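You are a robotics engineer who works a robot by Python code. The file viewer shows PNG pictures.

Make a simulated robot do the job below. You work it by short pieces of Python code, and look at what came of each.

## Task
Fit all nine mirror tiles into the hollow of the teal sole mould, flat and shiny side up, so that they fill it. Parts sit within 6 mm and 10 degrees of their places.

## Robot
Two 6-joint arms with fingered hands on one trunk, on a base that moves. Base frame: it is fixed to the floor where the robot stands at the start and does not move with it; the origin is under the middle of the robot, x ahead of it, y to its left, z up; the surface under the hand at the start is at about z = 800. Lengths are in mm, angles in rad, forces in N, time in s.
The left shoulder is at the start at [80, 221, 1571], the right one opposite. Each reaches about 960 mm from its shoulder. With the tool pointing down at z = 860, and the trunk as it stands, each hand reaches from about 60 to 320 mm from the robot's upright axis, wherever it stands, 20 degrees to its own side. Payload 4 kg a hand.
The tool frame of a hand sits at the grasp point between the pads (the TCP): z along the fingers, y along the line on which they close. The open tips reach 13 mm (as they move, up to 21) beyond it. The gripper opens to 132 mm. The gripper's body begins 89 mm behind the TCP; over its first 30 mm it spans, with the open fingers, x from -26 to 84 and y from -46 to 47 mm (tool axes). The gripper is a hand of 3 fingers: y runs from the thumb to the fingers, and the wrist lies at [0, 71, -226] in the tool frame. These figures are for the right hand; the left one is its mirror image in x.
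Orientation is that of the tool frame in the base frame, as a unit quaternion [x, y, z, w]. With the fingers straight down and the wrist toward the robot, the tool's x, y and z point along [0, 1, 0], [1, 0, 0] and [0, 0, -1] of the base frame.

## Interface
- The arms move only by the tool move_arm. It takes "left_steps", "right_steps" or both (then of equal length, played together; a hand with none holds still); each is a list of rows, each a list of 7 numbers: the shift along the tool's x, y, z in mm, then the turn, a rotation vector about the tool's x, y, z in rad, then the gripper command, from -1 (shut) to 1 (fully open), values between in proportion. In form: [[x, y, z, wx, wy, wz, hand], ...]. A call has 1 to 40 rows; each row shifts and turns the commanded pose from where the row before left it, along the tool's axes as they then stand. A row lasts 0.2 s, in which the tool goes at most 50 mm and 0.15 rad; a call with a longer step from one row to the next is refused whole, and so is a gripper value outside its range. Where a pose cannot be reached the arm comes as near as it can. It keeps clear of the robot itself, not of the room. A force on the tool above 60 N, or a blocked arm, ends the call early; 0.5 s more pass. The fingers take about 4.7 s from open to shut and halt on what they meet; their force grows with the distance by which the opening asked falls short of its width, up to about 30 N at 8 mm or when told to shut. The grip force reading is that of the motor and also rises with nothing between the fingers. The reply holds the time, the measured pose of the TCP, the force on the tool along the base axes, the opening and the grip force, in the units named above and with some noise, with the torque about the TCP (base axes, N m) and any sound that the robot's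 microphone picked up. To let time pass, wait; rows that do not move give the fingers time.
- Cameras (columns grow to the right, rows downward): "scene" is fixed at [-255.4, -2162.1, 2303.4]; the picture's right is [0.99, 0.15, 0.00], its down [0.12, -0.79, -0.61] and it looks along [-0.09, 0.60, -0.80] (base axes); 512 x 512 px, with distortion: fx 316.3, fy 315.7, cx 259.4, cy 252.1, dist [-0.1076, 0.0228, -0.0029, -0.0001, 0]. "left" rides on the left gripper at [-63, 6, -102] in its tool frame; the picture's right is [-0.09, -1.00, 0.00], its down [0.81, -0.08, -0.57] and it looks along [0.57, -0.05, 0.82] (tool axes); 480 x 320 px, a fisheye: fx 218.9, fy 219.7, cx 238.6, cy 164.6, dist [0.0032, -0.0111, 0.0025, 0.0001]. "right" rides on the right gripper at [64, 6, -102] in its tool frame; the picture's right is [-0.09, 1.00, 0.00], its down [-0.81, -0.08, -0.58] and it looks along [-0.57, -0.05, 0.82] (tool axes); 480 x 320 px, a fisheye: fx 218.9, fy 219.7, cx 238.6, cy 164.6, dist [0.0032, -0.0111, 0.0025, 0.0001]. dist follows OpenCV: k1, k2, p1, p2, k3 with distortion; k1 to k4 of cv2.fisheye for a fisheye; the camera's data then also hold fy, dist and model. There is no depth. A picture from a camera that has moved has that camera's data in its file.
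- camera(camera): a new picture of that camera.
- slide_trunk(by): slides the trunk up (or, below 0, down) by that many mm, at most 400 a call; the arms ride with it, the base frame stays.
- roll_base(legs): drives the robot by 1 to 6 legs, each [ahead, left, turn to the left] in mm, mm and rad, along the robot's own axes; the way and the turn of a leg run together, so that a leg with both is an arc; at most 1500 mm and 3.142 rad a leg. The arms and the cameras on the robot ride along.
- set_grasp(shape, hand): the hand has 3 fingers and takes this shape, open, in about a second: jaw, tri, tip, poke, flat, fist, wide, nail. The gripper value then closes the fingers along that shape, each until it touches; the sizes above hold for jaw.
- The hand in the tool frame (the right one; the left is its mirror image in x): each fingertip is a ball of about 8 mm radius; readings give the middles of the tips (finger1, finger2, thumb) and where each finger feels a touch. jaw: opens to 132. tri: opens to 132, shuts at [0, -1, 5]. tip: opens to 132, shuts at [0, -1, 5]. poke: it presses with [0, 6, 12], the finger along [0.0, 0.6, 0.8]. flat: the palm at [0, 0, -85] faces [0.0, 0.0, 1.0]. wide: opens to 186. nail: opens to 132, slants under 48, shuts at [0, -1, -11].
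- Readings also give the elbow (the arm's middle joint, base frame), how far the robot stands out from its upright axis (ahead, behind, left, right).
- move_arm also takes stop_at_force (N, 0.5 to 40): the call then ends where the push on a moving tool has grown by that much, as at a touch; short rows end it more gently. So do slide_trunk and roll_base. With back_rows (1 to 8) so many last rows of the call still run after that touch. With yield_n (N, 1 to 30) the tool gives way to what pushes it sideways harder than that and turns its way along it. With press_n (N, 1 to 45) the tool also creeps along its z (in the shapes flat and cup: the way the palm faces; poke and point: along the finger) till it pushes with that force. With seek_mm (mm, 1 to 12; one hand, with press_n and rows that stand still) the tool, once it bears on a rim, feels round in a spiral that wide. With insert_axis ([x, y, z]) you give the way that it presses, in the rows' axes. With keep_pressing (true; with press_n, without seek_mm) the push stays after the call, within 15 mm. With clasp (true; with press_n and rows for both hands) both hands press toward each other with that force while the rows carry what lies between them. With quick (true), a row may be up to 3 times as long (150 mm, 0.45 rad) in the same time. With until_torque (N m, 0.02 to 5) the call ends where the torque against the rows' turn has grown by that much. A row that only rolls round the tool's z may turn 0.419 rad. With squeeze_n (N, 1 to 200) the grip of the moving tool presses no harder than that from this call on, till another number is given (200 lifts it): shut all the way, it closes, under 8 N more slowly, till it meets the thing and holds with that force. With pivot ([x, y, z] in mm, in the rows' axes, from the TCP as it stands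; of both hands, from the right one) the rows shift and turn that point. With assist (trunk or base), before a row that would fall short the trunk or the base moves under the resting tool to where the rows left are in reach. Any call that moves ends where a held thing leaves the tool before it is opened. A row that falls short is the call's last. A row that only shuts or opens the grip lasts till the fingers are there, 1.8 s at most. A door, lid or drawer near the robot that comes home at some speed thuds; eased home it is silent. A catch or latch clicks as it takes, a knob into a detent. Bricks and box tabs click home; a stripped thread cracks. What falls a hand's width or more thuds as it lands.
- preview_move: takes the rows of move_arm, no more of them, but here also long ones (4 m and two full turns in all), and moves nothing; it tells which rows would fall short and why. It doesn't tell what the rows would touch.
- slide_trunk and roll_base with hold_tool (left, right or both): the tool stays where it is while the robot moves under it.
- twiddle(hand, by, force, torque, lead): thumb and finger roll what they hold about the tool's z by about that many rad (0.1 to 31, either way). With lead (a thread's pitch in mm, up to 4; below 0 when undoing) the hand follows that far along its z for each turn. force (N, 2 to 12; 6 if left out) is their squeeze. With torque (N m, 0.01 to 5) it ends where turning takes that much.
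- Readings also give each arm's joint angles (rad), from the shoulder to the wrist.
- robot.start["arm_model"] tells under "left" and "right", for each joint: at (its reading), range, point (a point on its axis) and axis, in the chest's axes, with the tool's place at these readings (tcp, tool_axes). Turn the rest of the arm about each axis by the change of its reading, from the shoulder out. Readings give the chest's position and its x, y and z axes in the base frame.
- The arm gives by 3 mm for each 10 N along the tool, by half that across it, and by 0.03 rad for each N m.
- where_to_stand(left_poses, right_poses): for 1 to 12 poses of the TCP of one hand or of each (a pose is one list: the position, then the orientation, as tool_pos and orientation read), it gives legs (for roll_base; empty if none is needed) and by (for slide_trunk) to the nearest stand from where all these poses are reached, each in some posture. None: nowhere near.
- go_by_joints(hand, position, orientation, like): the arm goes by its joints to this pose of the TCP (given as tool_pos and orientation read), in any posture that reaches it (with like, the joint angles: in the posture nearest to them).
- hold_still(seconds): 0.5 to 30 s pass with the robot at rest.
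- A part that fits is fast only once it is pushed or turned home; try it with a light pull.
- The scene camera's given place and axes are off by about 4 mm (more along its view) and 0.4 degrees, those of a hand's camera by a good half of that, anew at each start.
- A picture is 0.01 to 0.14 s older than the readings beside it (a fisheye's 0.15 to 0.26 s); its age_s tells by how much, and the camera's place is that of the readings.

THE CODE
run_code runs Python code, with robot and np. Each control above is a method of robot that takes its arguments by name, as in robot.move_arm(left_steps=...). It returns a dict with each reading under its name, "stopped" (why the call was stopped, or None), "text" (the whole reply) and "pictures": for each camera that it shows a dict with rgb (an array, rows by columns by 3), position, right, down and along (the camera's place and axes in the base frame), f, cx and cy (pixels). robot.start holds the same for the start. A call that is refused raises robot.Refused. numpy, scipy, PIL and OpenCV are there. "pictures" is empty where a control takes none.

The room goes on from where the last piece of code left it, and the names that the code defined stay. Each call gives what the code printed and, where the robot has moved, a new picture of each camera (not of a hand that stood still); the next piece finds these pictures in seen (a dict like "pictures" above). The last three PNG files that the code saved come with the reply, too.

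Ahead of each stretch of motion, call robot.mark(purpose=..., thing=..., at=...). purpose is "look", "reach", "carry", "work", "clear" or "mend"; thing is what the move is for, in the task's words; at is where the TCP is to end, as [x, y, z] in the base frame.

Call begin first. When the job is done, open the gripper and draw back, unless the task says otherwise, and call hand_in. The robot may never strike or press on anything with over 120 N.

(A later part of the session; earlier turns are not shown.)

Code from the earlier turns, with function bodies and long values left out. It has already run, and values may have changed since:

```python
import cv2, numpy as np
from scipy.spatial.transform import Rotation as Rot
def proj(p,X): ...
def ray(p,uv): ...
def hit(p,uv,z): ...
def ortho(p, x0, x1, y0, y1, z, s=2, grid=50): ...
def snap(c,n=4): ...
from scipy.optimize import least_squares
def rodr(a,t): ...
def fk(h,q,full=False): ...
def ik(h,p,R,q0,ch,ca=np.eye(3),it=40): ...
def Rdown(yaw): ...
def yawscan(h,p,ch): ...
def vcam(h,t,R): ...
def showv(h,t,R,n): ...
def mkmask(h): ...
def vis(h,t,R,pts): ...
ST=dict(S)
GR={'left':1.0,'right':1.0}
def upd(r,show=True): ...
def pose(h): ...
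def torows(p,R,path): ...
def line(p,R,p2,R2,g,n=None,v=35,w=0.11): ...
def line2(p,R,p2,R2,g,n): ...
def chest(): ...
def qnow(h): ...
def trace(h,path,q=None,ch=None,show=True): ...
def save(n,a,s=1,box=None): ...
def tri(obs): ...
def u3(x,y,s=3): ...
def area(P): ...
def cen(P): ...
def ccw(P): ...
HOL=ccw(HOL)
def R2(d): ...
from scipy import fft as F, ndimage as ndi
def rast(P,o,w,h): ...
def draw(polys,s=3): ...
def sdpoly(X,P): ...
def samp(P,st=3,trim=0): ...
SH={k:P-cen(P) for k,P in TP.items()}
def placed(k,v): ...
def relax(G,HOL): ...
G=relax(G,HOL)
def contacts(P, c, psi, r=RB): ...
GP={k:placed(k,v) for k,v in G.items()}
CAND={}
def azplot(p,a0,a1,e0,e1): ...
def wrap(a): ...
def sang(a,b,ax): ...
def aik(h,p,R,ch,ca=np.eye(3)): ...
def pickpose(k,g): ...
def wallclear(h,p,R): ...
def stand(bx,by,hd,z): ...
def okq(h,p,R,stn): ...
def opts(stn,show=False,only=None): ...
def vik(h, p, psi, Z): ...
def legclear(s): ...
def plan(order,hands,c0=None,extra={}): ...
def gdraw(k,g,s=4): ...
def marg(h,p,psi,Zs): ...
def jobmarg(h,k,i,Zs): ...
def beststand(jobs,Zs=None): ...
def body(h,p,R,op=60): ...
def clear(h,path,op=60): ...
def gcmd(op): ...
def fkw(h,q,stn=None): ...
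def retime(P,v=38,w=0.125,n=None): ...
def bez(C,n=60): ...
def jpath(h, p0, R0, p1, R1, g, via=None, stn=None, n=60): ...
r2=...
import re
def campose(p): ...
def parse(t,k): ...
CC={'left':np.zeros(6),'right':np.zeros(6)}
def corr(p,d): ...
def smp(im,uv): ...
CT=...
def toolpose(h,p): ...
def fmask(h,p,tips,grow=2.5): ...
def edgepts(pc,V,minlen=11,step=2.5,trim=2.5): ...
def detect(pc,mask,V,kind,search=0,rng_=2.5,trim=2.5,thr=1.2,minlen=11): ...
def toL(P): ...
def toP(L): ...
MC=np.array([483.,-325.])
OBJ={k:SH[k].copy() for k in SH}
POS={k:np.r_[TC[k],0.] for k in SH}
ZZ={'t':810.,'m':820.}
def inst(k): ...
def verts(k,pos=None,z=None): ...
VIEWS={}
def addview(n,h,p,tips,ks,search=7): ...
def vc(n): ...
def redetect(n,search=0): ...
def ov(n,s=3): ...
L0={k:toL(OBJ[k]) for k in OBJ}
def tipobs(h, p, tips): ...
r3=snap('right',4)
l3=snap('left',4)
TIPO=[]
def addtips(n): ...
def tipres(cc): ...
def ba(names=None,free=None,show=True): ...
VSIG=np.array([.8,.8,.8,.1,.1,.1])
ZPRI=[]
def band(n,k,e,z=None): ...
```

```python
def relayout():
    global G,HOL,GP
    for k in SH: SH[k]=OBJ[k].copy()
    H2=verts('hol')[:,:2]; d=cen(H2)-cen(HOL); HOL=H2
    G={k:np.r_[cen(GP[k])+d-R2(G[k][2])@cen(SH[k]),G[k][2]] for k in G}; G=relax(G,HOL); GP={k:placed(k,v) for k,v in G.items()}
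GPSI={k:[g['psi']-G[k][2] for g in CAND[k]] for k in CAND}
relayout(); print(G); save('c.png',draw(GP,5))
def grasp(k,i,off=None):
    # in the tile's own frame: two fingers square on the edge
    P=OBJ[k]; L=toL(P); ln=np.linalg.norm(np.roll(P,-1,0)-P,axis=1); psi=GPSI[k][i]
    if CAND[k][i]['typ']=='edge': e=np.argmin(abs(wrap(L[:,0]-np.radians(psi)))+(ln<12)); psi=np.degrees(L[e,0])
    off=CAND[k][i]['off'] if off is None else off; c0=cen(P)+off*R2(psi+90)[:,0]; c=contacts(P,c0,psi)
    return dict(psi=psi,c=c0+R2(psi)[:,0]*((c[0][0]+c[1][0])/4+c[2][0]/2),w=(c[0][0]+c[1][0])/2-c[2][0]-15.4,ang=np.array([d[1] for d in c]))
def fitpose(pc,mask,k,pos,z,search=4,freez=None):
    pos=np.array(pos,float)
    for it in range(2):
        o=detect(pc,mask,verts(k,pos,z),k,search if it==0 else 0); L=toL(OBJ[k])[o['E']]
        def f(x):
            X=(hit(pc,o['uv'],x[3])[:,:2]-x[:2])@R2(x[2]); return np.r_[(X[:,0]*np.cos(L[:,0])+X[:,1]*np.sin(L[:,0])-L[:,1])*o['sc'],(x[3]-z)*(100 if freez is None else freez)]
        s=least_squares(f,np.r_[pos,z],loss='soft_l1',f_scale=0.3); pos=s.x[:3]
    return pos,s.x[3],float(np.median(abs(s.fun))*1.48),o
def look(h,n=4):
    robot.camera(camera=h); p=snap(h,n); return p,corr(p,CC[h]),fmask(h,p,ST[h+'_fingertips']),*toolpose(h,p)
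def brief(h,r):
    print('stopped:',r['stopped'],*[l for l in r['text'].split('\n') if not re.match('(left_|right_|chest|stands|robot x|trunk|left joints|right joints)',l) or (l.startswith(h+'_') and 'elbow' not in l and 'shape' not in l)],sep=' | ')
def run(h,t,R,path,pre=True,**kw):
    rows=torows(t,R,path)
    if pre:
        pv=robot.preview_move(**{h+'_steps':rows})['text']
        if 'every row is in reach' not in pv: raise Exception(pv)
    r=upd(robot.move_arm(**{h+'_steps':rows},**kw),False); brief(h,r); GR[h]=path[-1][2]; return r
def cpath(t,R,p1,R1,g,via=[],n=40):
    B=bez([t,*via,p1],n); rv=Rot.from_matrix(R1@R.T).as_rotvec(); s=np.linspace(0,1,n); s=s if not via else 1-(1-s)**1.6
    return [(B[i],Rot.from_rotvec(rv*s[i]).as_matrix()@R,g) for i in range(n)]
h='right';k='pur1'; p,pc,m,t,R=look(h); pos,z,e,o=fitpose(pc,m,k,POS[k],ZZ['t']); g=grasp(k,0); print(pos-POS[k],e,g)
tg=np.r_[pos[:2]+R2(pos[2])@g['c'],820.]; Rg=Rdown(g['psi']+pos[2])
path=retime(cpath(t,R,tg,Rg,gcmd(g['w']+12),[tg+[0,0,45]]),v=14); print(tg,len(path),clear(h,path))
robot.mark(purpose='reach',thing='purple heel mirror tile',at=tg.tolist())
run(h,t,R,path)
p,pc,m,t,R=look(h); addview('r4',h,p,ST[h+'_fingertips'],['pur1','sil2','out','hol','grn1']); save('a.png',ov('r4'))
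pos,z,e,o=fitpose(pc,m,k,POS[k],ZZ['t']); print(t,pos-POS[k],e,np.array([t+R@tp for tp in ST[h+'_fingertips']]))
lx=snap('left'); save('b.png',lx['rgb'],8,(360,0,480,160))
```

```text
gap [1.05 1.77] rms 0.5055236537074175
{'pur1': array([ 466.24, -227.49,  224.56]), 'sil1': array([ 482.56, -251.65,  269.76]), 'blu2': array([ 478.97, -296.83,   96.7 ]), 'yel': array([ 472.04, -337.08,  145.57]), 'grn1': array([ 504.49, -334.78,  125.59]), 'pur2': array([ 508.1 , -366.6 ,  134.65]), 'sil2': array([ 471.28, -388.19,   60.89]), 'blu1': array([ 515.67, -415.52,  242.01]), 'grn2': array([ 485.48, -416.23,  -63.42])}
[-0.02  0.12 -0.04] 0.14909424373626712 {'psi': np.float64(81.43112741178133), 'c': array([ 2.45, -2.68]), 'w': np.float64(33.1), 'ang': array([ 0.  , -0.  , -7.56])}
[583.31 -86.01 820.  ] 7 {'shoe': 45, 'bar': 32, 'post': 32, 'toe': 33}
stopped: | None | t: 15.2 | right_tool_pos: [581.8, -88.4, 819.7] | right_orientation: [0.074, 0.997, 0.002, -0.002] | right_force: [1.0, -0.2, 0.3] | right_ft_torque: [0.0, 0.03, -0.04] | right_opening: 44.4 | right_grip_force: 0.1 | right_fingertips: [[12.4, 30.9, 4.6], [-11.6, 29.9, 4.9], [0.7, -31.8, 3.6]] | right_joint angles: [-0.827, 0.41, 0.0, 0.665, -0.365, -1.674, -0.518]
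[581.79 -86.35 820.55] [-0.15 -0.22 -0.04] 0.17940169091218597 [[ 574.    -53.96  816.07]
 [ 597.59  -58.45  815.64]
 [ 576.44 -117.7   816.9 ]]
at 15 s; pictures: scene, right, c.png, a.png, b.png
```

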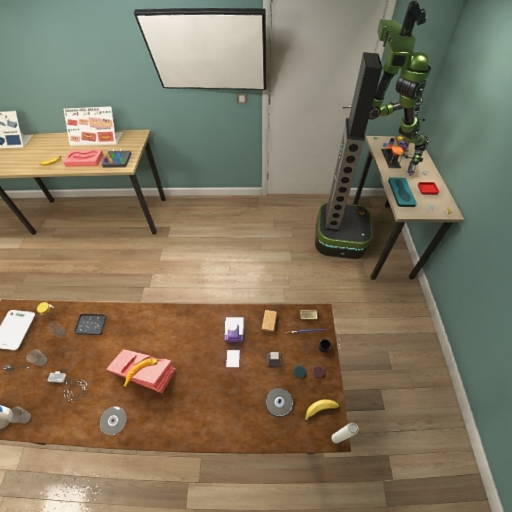

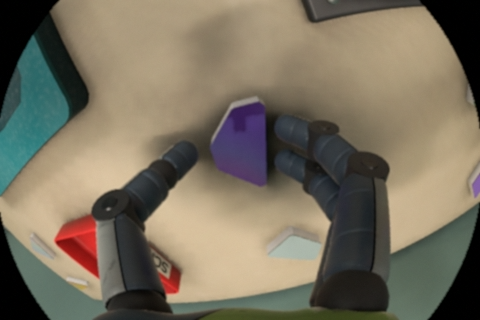

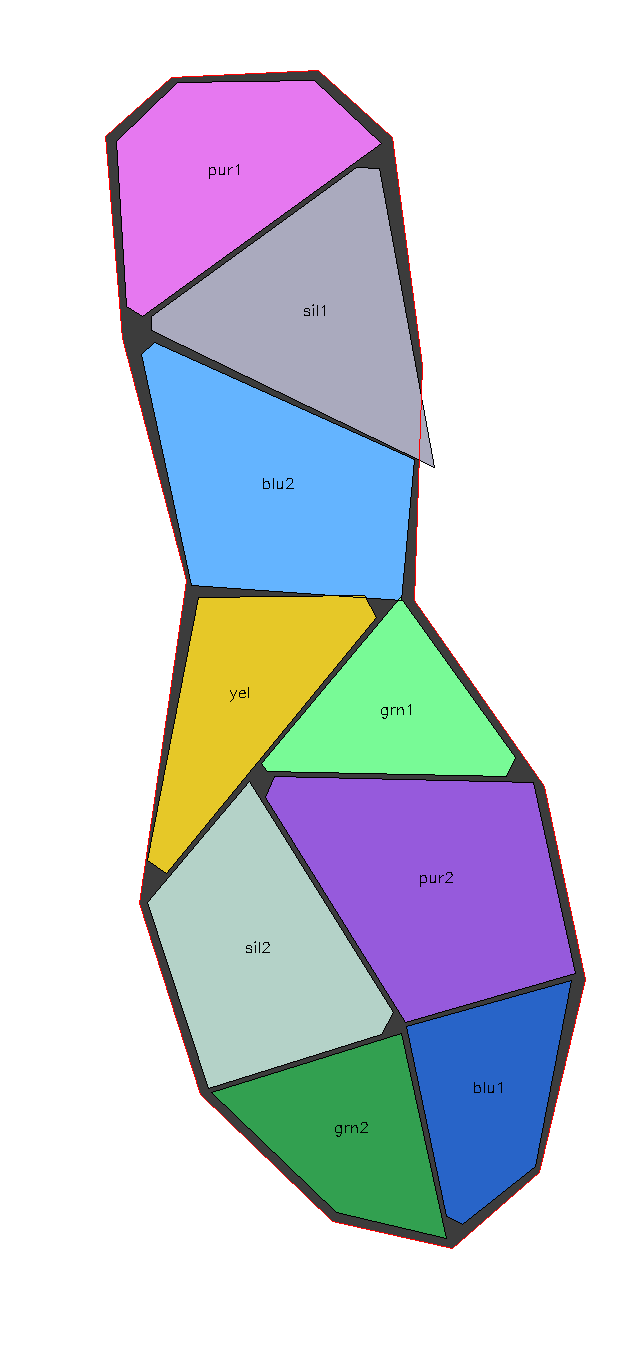

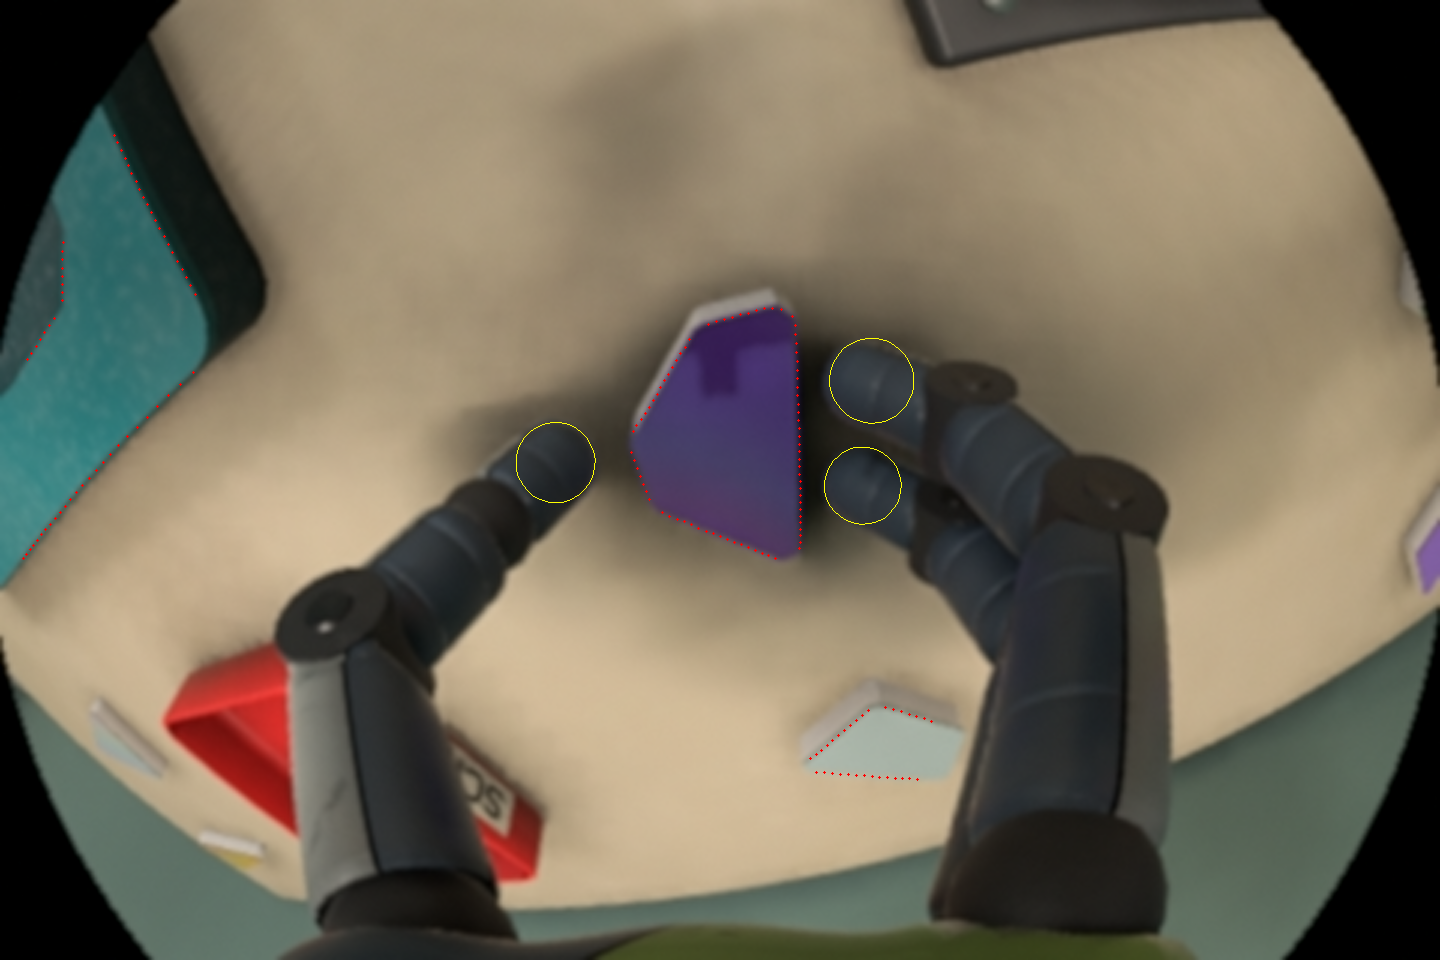

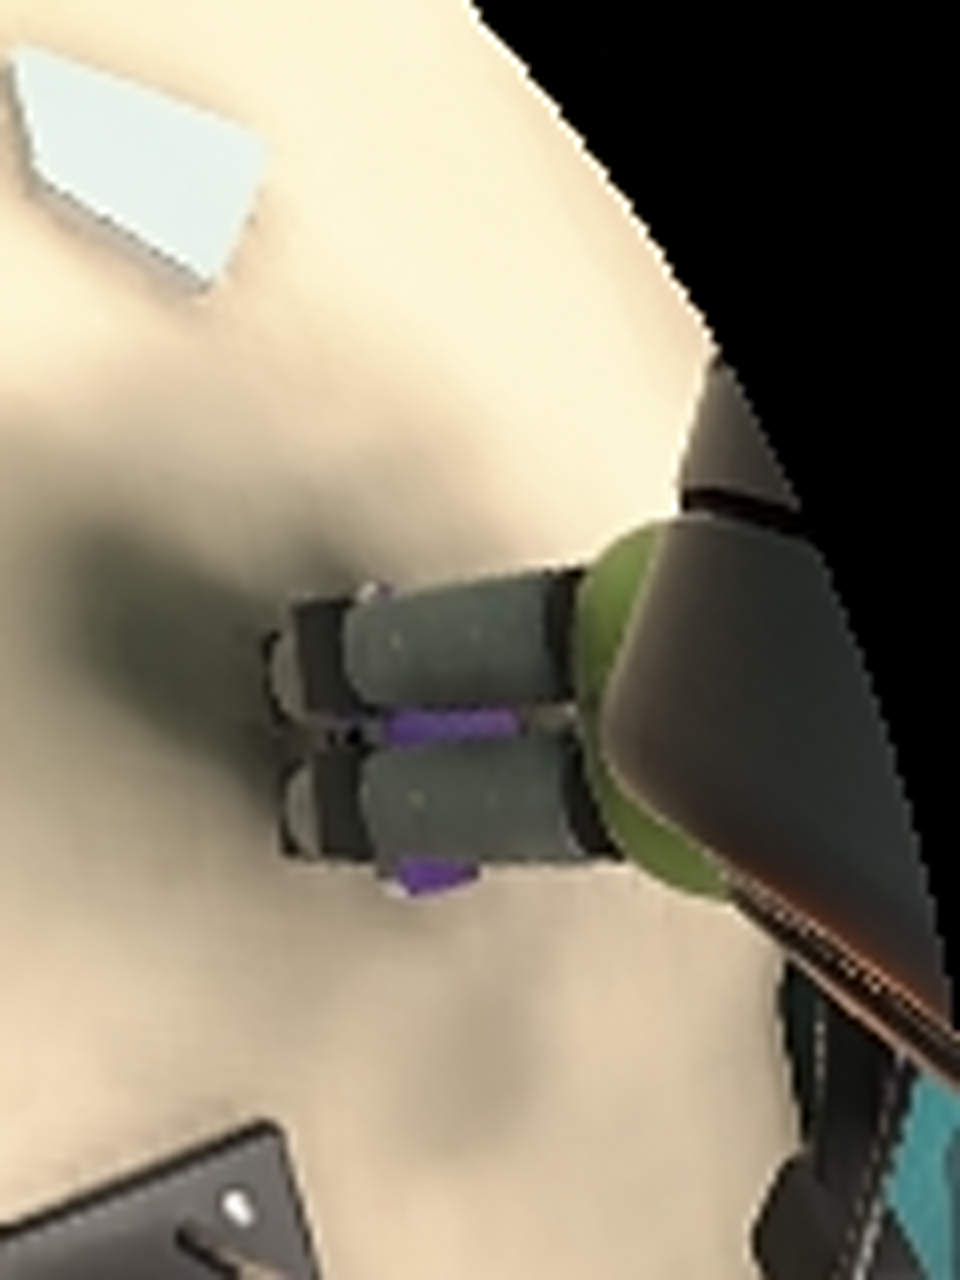

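```python
addtips('r4')
tg=np.array([584.,-86.3,818.9])
robot.mark(purpose='reach',thing='purple heel mirror tile',at=tg.tolist())
run(h,t,R,[(tg,R,-1),(tg,R,-1)],pre=False,squeeze_n=6)
p,pc,m,t,R=look(h); save('a.png',p['rgb'],7,(150,70,340,210))
pos,z,e,o=fitpose(pc,m,k,POS[k],ZZ['t'],freez=0.01); print(t,pos-POS[k],z,e,np.array([t+R@tp for tp in ST[h+'_fingertips']]))
```

```text
stopped: | None | t: 16.2 | right_tool_pos: [584.0, -86.9, 817.8] | right_orientation: [0.073, 0.997, 0.002, -0.001] | right_force: [0.1, 0.3, -0.3] | right_ft_torque: [0.01, 0.0, 0.02] | right_opening: 27.9 | right_grip_force: 6.3 | right_fingertips: [[12.2, 23.4, 6.0], [-11.7, 22.5, 6.1], [-0.9, -24.2, 4.4]] | right_touch: [[11.8, 16.3, 5.5], [-11.0, 16.0, 6.0], [1.1, -17.3, 6.1]] | right_joint angles: [-0.824, 0.428, 0.0, 0.628, -0.367, -1.655, -0.513]
[584.05 -85.44 818.55] [-0.26 -0.19 -0.12] 814.2227896163657 0.17392511568513552 [[ 575.42  -60.48  812.67]
 [ 598.92  -64.89  812.48]
 [ 581.35 -109.49  814.07]]
at 16 s; pictures: scene, right, a.png
```

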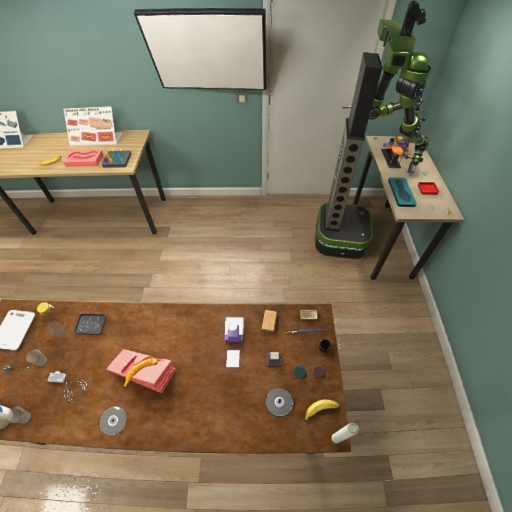

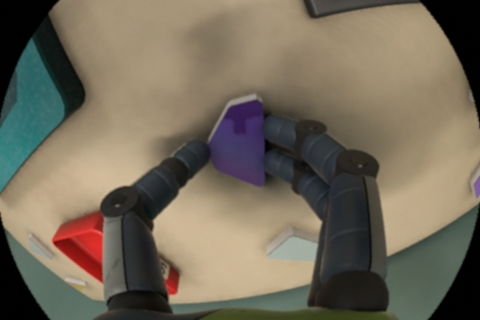

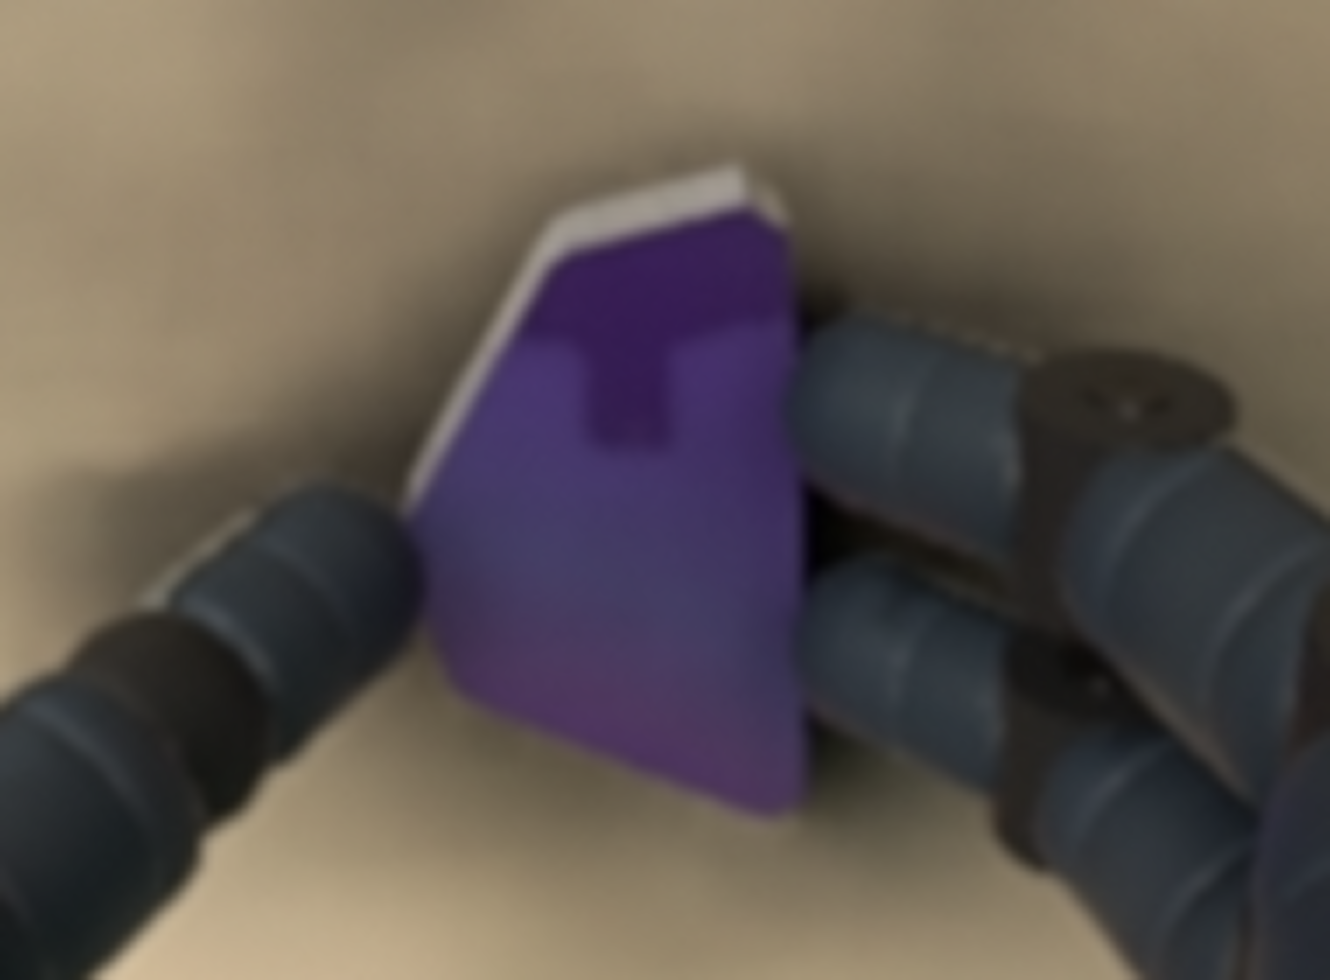

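```python
def Rz(d): return Rot.from_euler('z',d,degrees=True).as_matrix()
def inhand(t,R,pos,z): return R.T@(np.r_[pos[:2],z]-t),R.T@Rz(pos[2])
def toolfor(IH,pos,z,Rt=None):
    R=(Rz(pos[2]) if Rt is None else Rt)@IH[1].T; return np.r_[pos[:2],z]-R@IH[0],R
def tilelow(k,IH,path):
    P=np.c_[OBJ[k],np.full(len(OBJ[k]),-10.)]@IH[1].T+IH[0]; return np.array([np.r_[a,(P@b.T+a)[:,2].min(),np.degrees(np.arccos(-b[2,2]))] for a,b,_ in path]).round()
pos,z,e,o=fitpose(pc,m,k,POS[k],ZZ['t']); IH=inhand(t,R,pos,ZZ['t']); pgrip=p
t1,R1=toolfor(IH,G[k]+[1.5,-2.5,0],ZZ['m']+10+6)
path=retime(jpath(h,t,R,t1,R1,-1,via=[t+[0,-15,55],(585,-190,868),t1+[25,-10,22]]),v=22)
print(trace(h,path,show=False)[:,-1]); print(clear(h,path,35)); print(tilelow(k,IH,path))
print(robot.preview_move(right_steps=torows(t,R,path))['text'])
```

```text
[0.33 0.26 0.22 0.19 0.17 0.16 0.15 0.15 0.16 0.17 0.19 0.2  0.23 0.25 0.28 0.31 0.34 0.38 0.41 0.44 0.46]
{'shoe': 46, 'bar': 32, 'post': 32, 'toe': 34, 'tray': 67}
[[ 584.  -87.  824.  808.    1.]
 [ 584.  -92.  833.  817.    4.]
 [ 583.  -99.  841.  824.    6.]
 [ 582. -107.  847.  830.    8.]
 [ 581. -116.  852.  834.   10.]
 [ 578. -126.  856.  838.   11.]
 [ 575. -136.  859.  841.   12.]
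 [ 570. -147.  862.  843.   13.]
 [ 565. -158.  863.  844.   14.]
 [ 558. -169.  864.  845.   14.]
 [ 550. -180.  864.  845.   14.]
 [ 542. -190.  864.  845.   14.]
 [ 533. -200.  863.  845.   13.]
 [ 523. -208.  862.  844.   13.]
 [ 513. -216.  861.  843.   12.]
 [ 503. -222.  859.  841.   10.]
 [ 493. -227.  856.  839.    8.]
 [ 483. -230.  854.  837.    6.]
 [ 474. -232.  850.  834.    4.]
 [ 467. -232.  846.  831.    2.]
 [ 464. -231.  844.  829.    0.]]
every row is in reach
right fingertips at the last pose, as now bent (base frame): [[489.0, -245.0, 839.0], [470.0, -259.0, 839.0], [452.0, -214.0, 839.0]]
at 16 s; pictures: scene
```

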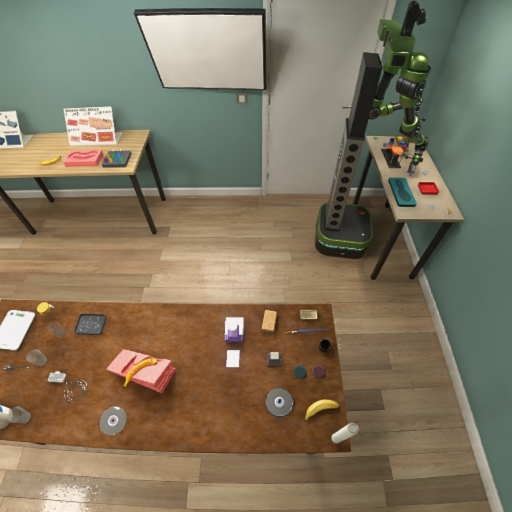

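```python
robot.mark(purpose='carry',thing='purple heel mirror tile',at=(t1-[0,0,9]).tolist())
run(h,t,R,path,pre=False)
def blot(m,pc,V,grow=3,th=10):
    uv=proj(pc,np.vstack([np.c_[samp(V[:,:2],4),np.full(len(samp(V[:,:2],4)),zz)] for zz in (V[0,2],V[0,2]-th)])); hh=cv2.convexHull(uv.round().astype(np.int32)); cv2.fillPoly(m,[hh],0); cv2.polylines(m,[hh],True,0,2*grow)
def locmould(pc,m,search=4):
    # correct this picture's camera pose so that the mould is where the map has it
    d=np.zeros(6)
    for it in range(2):
        q=corr(pc,d); ob={k:detect(q,m,verts(k),k,search if it==0 else 0,trim=13 if k=='out' else 2.5) for k in ('hol','out')}
        def f(d):
            q=corr(pc,d); r=[d/[1.5,1.5,1.5,.12,.12,.12]]
            for k,o in ob.items():
                if o is None: continue
                X=hit(q,o['uv'],ZZ['m'])[:,:2]-MC; L=toL(OBJ[k])[o['E']]; e=(X[:,0]*np.cos(L[:,0])+X[:,1]*np.sin(L[:,0])-L[:,1])*o['sc']; r.append(e/(1+(e/0.4)**2)**0.35/0.45)
            return np.concatenate(r)
        s=least_squares(f,d); d=s.x
    print('mould fix',d,'res',round(float(np.median(abs(s.fun))*.67),2),len(s.fun)); return d,ob
PL={}
def wire(pc,items,box=None,s=4,pts=[]):
    im=np.clip(cv2.resize(pc['rgb'],None,fx=s,fy=s,interpolation=cv2.INTER_CUBIC),0,255).astype(np.uint8)
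    for V,c in items:
        X=np.vstack([a+(b-a)*np.linspace(0,1,10)[:,None] for a,b in zip(V,np.roll(V,-1,0))]); cv2.polylines(im,[((proj(pc,X)+.5)*s-.5).round().astype(np.int32)],True,c,1,cv2.LINE_AA)
    for o in pts:
        if o is not None:
            for u in o['uv']: cv2.circle(im,tuple(int(a) for a in ((u+.5)*s-.5).round()),1,(255,0,0),-1)
    return im if box is None else im[box[1]*s:box[3]*s,box[0]*s:box[2]*s]
def atmould(h,k=None,IH=None,refit=True):
    p,pc,m,t,R=look(h); m2=m.copy(); m3=m.copy()
    def held(t,R): X=t+R@IH[0]; A=R@IH[1]; return np.r_[X[:2],np.degrees(np.arctan2(A[1,0],A[0,0]))],X[2]
    if k: blot(m2,pc,verts(k,*held(t,R))); m3=m2.copy()
    for j in PL: blot(m2,pc,verts(j,PL[j],ZP_))
    d,ob=locmould(pc,m2); p2=corr(p,d); pc=corr(p2,CC[h]); t,R=toolpose(h,p2); items=[(verts('hol'),(255,255,0))]; pts=list(ob.values()); cur=None
    if k:
        pos,z=held(t,R); pos2,_,e,o=fitpose(pc,m,k,pos,z,3); fz=fitpose(pc,m,k,pos,z,3,0.01); pts.append(o)
        print('slip',pos2-pos,'res %.2f free-z %.1f'%(e,fz[1]-z),'| tile - goal',np.r_[(pos2-G[k])[:2],(pos2[2]-G[k][2]+180)%360-180],'bottom over rim %.1f'%(z-10-ZZ['m'])); IH=(R.T@(np.r_[pos2[:2],z]-t),R.T@Rz(pos2[2]-pos[2])@R@IH[1]); cur=(pos2,z)
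    for j in PL:
        try:
            mj=m3.copy(); pj,_,e,o=fitpose(pc,mj,j,PL[j],ZP_,2); print(' ',j,'off goal',np.r_[(pj-G[j])[:2],(pj[2]-G[j][2]+180)%360-180],'moved',pj-PL[j],'res %.2f n %d'%(e,len(o['E'])),np.unique(o['E'])); pts.append(o); SEEN[j]=pj
        except Exception as ex: print(' ',j,'not seen')
    LAST.update(p=p,pc=pc,m=m,m2=m2,ob=ob,cur=cur); save('a.png',wire(pc,items,None,3,pts)); return t,R,IH
ZP_=ZZ['m']+5.3; SEEN={}; LAST={}
t,R,IH=atmould(h,k,IH); print(t,t1); save('b.png',LAST['p']['rgb'],7,(150,70,340,210))
```

```text
stopped: | stopped in row 21 (right hand): the held thing left the tool; the commanded pose is now the measured one | t: 21.2 | right_tool_pos: [464.0, -235.6, 846.6] | right_orientation: [0.951, 0.311, 0.004, 0.003] | right_force: [-0.2, -0.1, 1.6] | right_ft_torque: [0.01, 0.05, 0.02] | right_opening: 19.8 | right_grip_force: 0.2 | right_fingertips: [[12.5, 17.8, 4.8], [-12.4, 16.6, 5.2], [0.8, -16.0, 2.6]] | right_touch: [-, -, [-4.2, -17.4, 14.0]] | right_joint angles: [-0.305, -0.316, 0.0, 1.607, 0.653, -1.545, 1.145] | stopped in row 21 (right hand): the held thing left the tool; the commanded pose is now the measured one
mould fix [ 2.2  -0.28  0.94  0.2  -0.1  -0.05] res 0.17 317
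Traceback (most recent call last):
  File "code32", line 43, in <module>
    t,R,IH=atmould(h,k,IH); print(t,t1); save('b.png',LAST['p']['rgb'],7,(150,70,340,210))
           ~~~~~~~^^^^^^^^
  File "code32", line 35, in atmould
    pos,z=held(t,R); pos2,_,e,o=fitpose(pc,m,k,pos,z,3); fz=fitpose(pc,m,k,pos,z,3,0.01); pts.append(o)
                                ~~~~~~~^^^^^^^^^^^^^^^^
  File "code29", line 18, in fitpose
    o=detect(pc,mask,verts(k,pos,z),k,search if it==0 else 0); L=toL(OBJ[k])[o['E']]
                                                                             ~^^^^^
TypeError: 'NoneType' object is not subscriptable
at 21 s; pictures: scene, right
```

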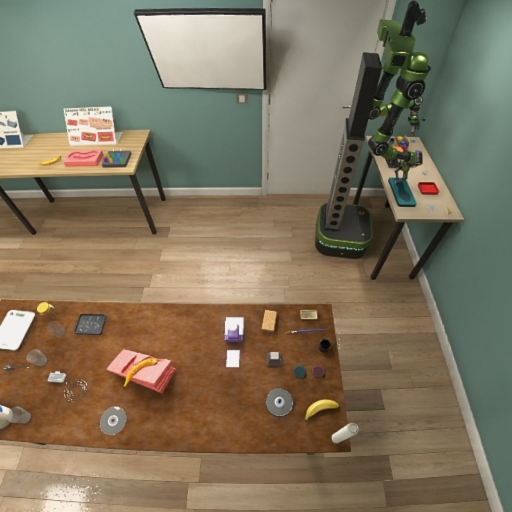

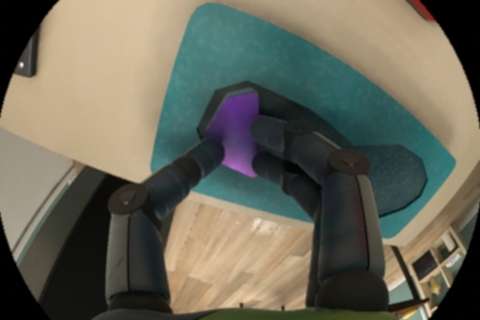

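```python
p,pc,m,t,R=look(h,6); m2=m.copy(); blot(m2,pc,verts(k,G[k]+[-5,-5,0],832),6); d,ob=locmould(pc,m2); p2=corr(p,d); pc=corr(p2,CC[h]); t,R=toolpose(h,p2); print(t)
def fit6(pc,m,k,pos,z,search=4,tilt=(0,0),w=0.05):
    x=np.r_[pos[:2],z,pos[2],tilt]; RM=lambda x:Rot.from_rotvec(np.radians([x[4],x[5],0])).as_matrix()@Rz(x[3]); VV=lambda x:np.c_[OBJ[k],np.zeros(len(OBJ[k]))]@RM(x).T+x[:3]
    for it in range(3):
        o=detect(pc,m,VV(x),k,search if it==0 else 0); L=toL(OBJ[k])[o['E']]; v=ray(pc,o['uv'])
        def f(x):
            A=RM(x); c=A.T@(pc['position']-x[:3]); u=v@A; X=c-u*(c[2]/u[:,2])[:,None]; return np.r_[(X[:,0]*np.cos(L[:,0])+X[:,1]*np.sin(L[:,0])-L[:,1])*o['sc'],x[4:]*w,(x[2]-z)*w]
        s=least_squares(f,x,loss='soft_l1',f_scale=0.3); x=s.x
    return x,VV(x),o,float(np.median(abs(s.fun))*1.48)
x,Vt,o,e=fit6(pc,m,k,G[k]+[-3,-5,0],832,10); print(x,x[:2]-G[k][:2],x[3]-G[k][2],e); print(Vt,sdpoly(Vt[:,:2],HOL))
pb=dict(pc); pb['rgb']=255*(pc['rgb']/255)**0.65
save('a.png',wire(pb,[(verts('hol'),(255,255,0))],(160,60,330,210),7,[o]))
save('b.png',ortho(pb,410,520,-300,-190,831,8,10))
print(np.array([t+R@tp for tp in ST[h+'_fingertips']]),t+R@ST['right_touch'][2] if not isinstance(ST['right_touch'],str) else ST['right_touch'])
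```

```text
mould fix [ 2.22 -0.27  0.93  0.2  -0.11 -0.05] res 0.16 317
[ 463.37 -235.91  845.13]
[ 467.21 -231.53  831.03  221.25    2.34    3.95] [ 0.98 -4.05] -3.3092040483282403 0.1694379894736029
[[ 484.68 -215.92  830.46]
 [ 457.35 -214.96  832.39]
 [ 444.44 -225.89  832.84]
 [ 444.6  -258.98  831.47]
 [ 447.73 -261.27  831.16]
 [ 497.26 -229.41  829.04]] [-4.37 -4.72 -3.19 -0.53 -3.45 -1.98]
[[ 484.   -242.91  840.52]
 [ 463.18 -256.61  839.86]
 [ 454.61 -222.5   842.48]] [ 449.87 -224.28  831.02]
at 21 s; pictures: a.png, b.png
```

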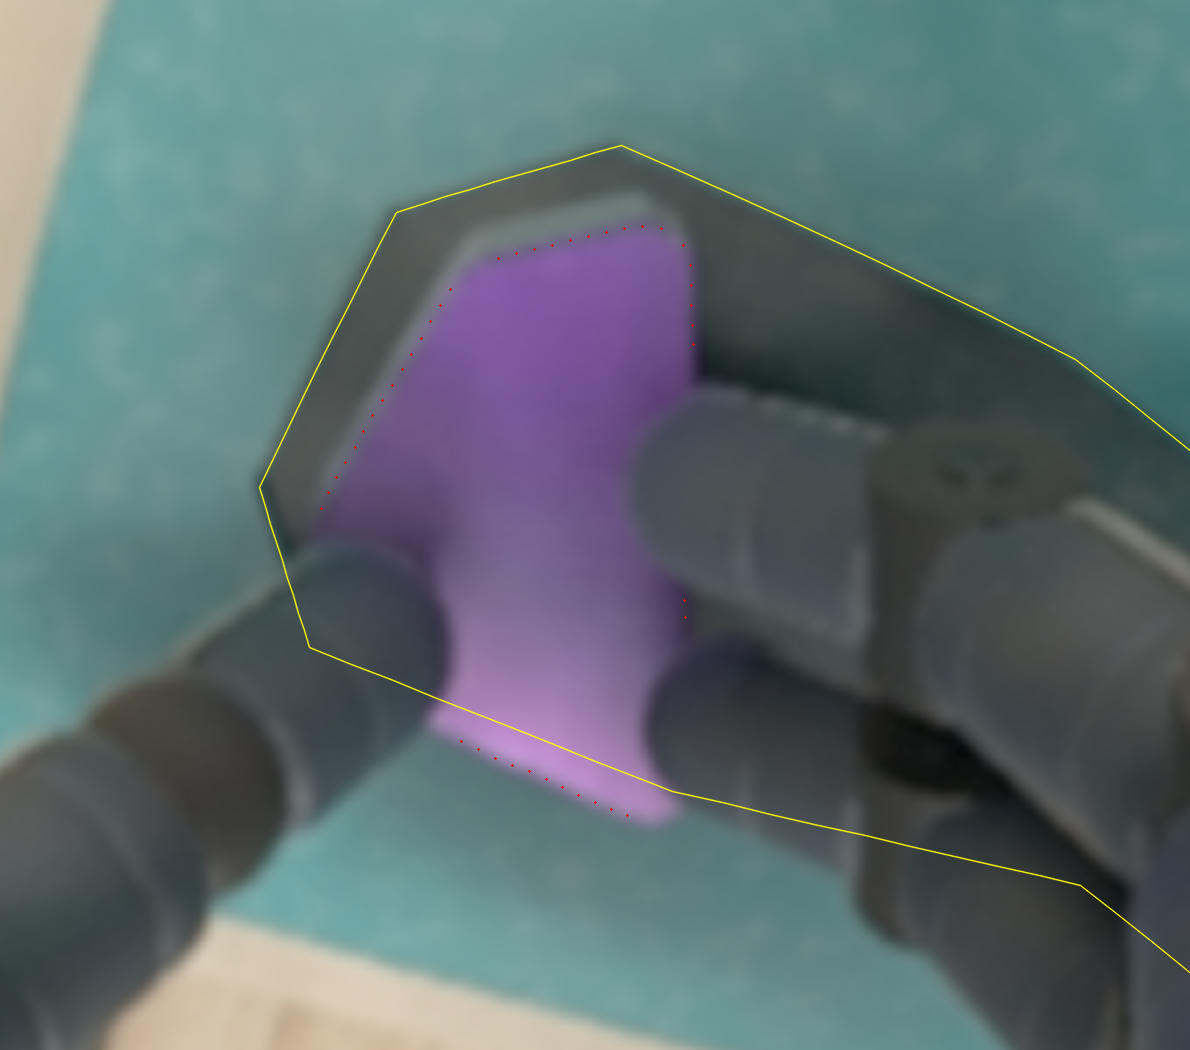

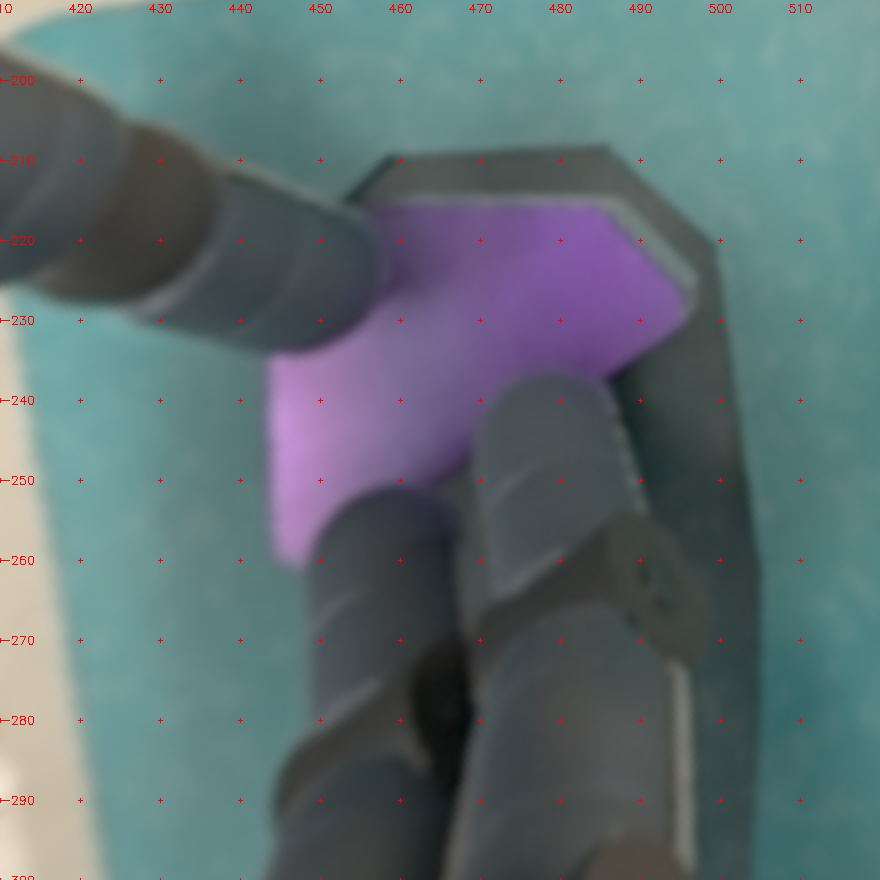

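```python
pos=np.array([x[0],x[1],x[3]]); tg=np.r_[pos[:2]+R2(pos[2])@g['c'],835.0]; Rg=Rdown(g['psi']+pos[2]); go=gcmd(43); print(tg)
up=t+[0,0,1.2]; ab=np.r_[tg[:2],up[2]]
path=[(up,R,go),((up+ab)/2,R,go),(ab,Rg,go),(ab-[0,0,1],Rg,go),(ab-[0,0,4],Rg,go),(tg+[0,0,3.5],Rg,go),(tg+[0,0,1],Rg,go),(tg,Rg,go)]
robot.mark(purpose='mend',thing='purple heel mirror tile',at=tg.tolist())
run(h,t,R,path,pre=False,stop_at_force=8)
def survey(h,k,pos,z,search=6,box=(160,60,330,210)):
    p,pc,m,t,R=look(h,5); m2=m.copy(); blot(m2,pc,verts(k,pos,z),4)
    for j in PL: blot(m2,pc,verts(j,PL[j],ZP_))
    d,ob=locmould(pc,m2); p2=corr(p,d); pc=corr(p2,CC[h]); t0=t; t,R=toolpose(h,p2); print('tcp',t,t0)
    x,Vt,o,e=fit6(pc,m,k,pos,z,search); print('6dof',x,'off',x[:2]-G[k][:2],round((x[3]-G[k][2]+180)%360-180,1),round(e,2),'corner z',Vt[:,2].round(1))
    pf,zf,e,o=fitpose(pc,m,k,[x[0],x[1],x[3]],x[2],2,0.01); print('flat',pf,round(zf,1),'off',pf[:2]-G[k][:2],round((pf[2]-G[k][2]+180)%360-180,1),round(e,2),'to rim',sdpoly(verts(k,pf,zf)[:,:2],HOL).round(1))
    pb=dict(pc); pb['rgb']=255*(pc['rgb']/255)**(0.7 if h=='right' else 1)
    save('a.png',wire(pb,[(verts('hol'),(255,255,0))],box,7,[o])); LAST.update(p=p,pc=pc,m=m,m2=m2,ob=ob); return t,R,pf,zf
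t,R,pos,z=survey(h,k,pos,831)
```

```text
[ 463.6  -231.13  835.  ]
stopped: | None | t: 23.7 | right_tool_pos: [464.7, -228.3, 838.2] | right_orientation: [0.959, 0.282, -0.001, -0.001] | right_force: [-0.5, 0.6, 6.7] | right_ft_torque: [0.17, 0.07, 0.04] | right_opening: 43.1 | right_grip_force: 0.1 | right_fingertips: [[12.3, 28.5, 5.8], [-12.2, 29.1, 5.1], [0.3, -31.7, 4.0]] | right_touch: [-, -, [0.2, -33.4, 13.7]] | right_joint angles: [-0.314, -0.305, 0.0, 1.571, 0.675, -1.496, 1.183]
mould fix [ 1.8   0.87  0.49  0.14  0.03 -0.18] res 0.17 336
tcp [ 463.83 -230.57  837.09] [ 463.63 -228.58  837.16]
6dof [ 467.8  -231.41  832.46  222.11    0.52    1.56] off [ 1.57 -3.92] -2.4 0.17 corner z [832.1 832.9 833.1 832.8 832.7 831.7]
flat [ 467.93 -231.24  222.25] 833.1 off [ 1.7  -3.75] -2.3 0.14 to rim [-3.6 -4.6 -3.7 -1.7 -4.7 -1.1]
at 24 s; pictures: scene, right, a.png
```

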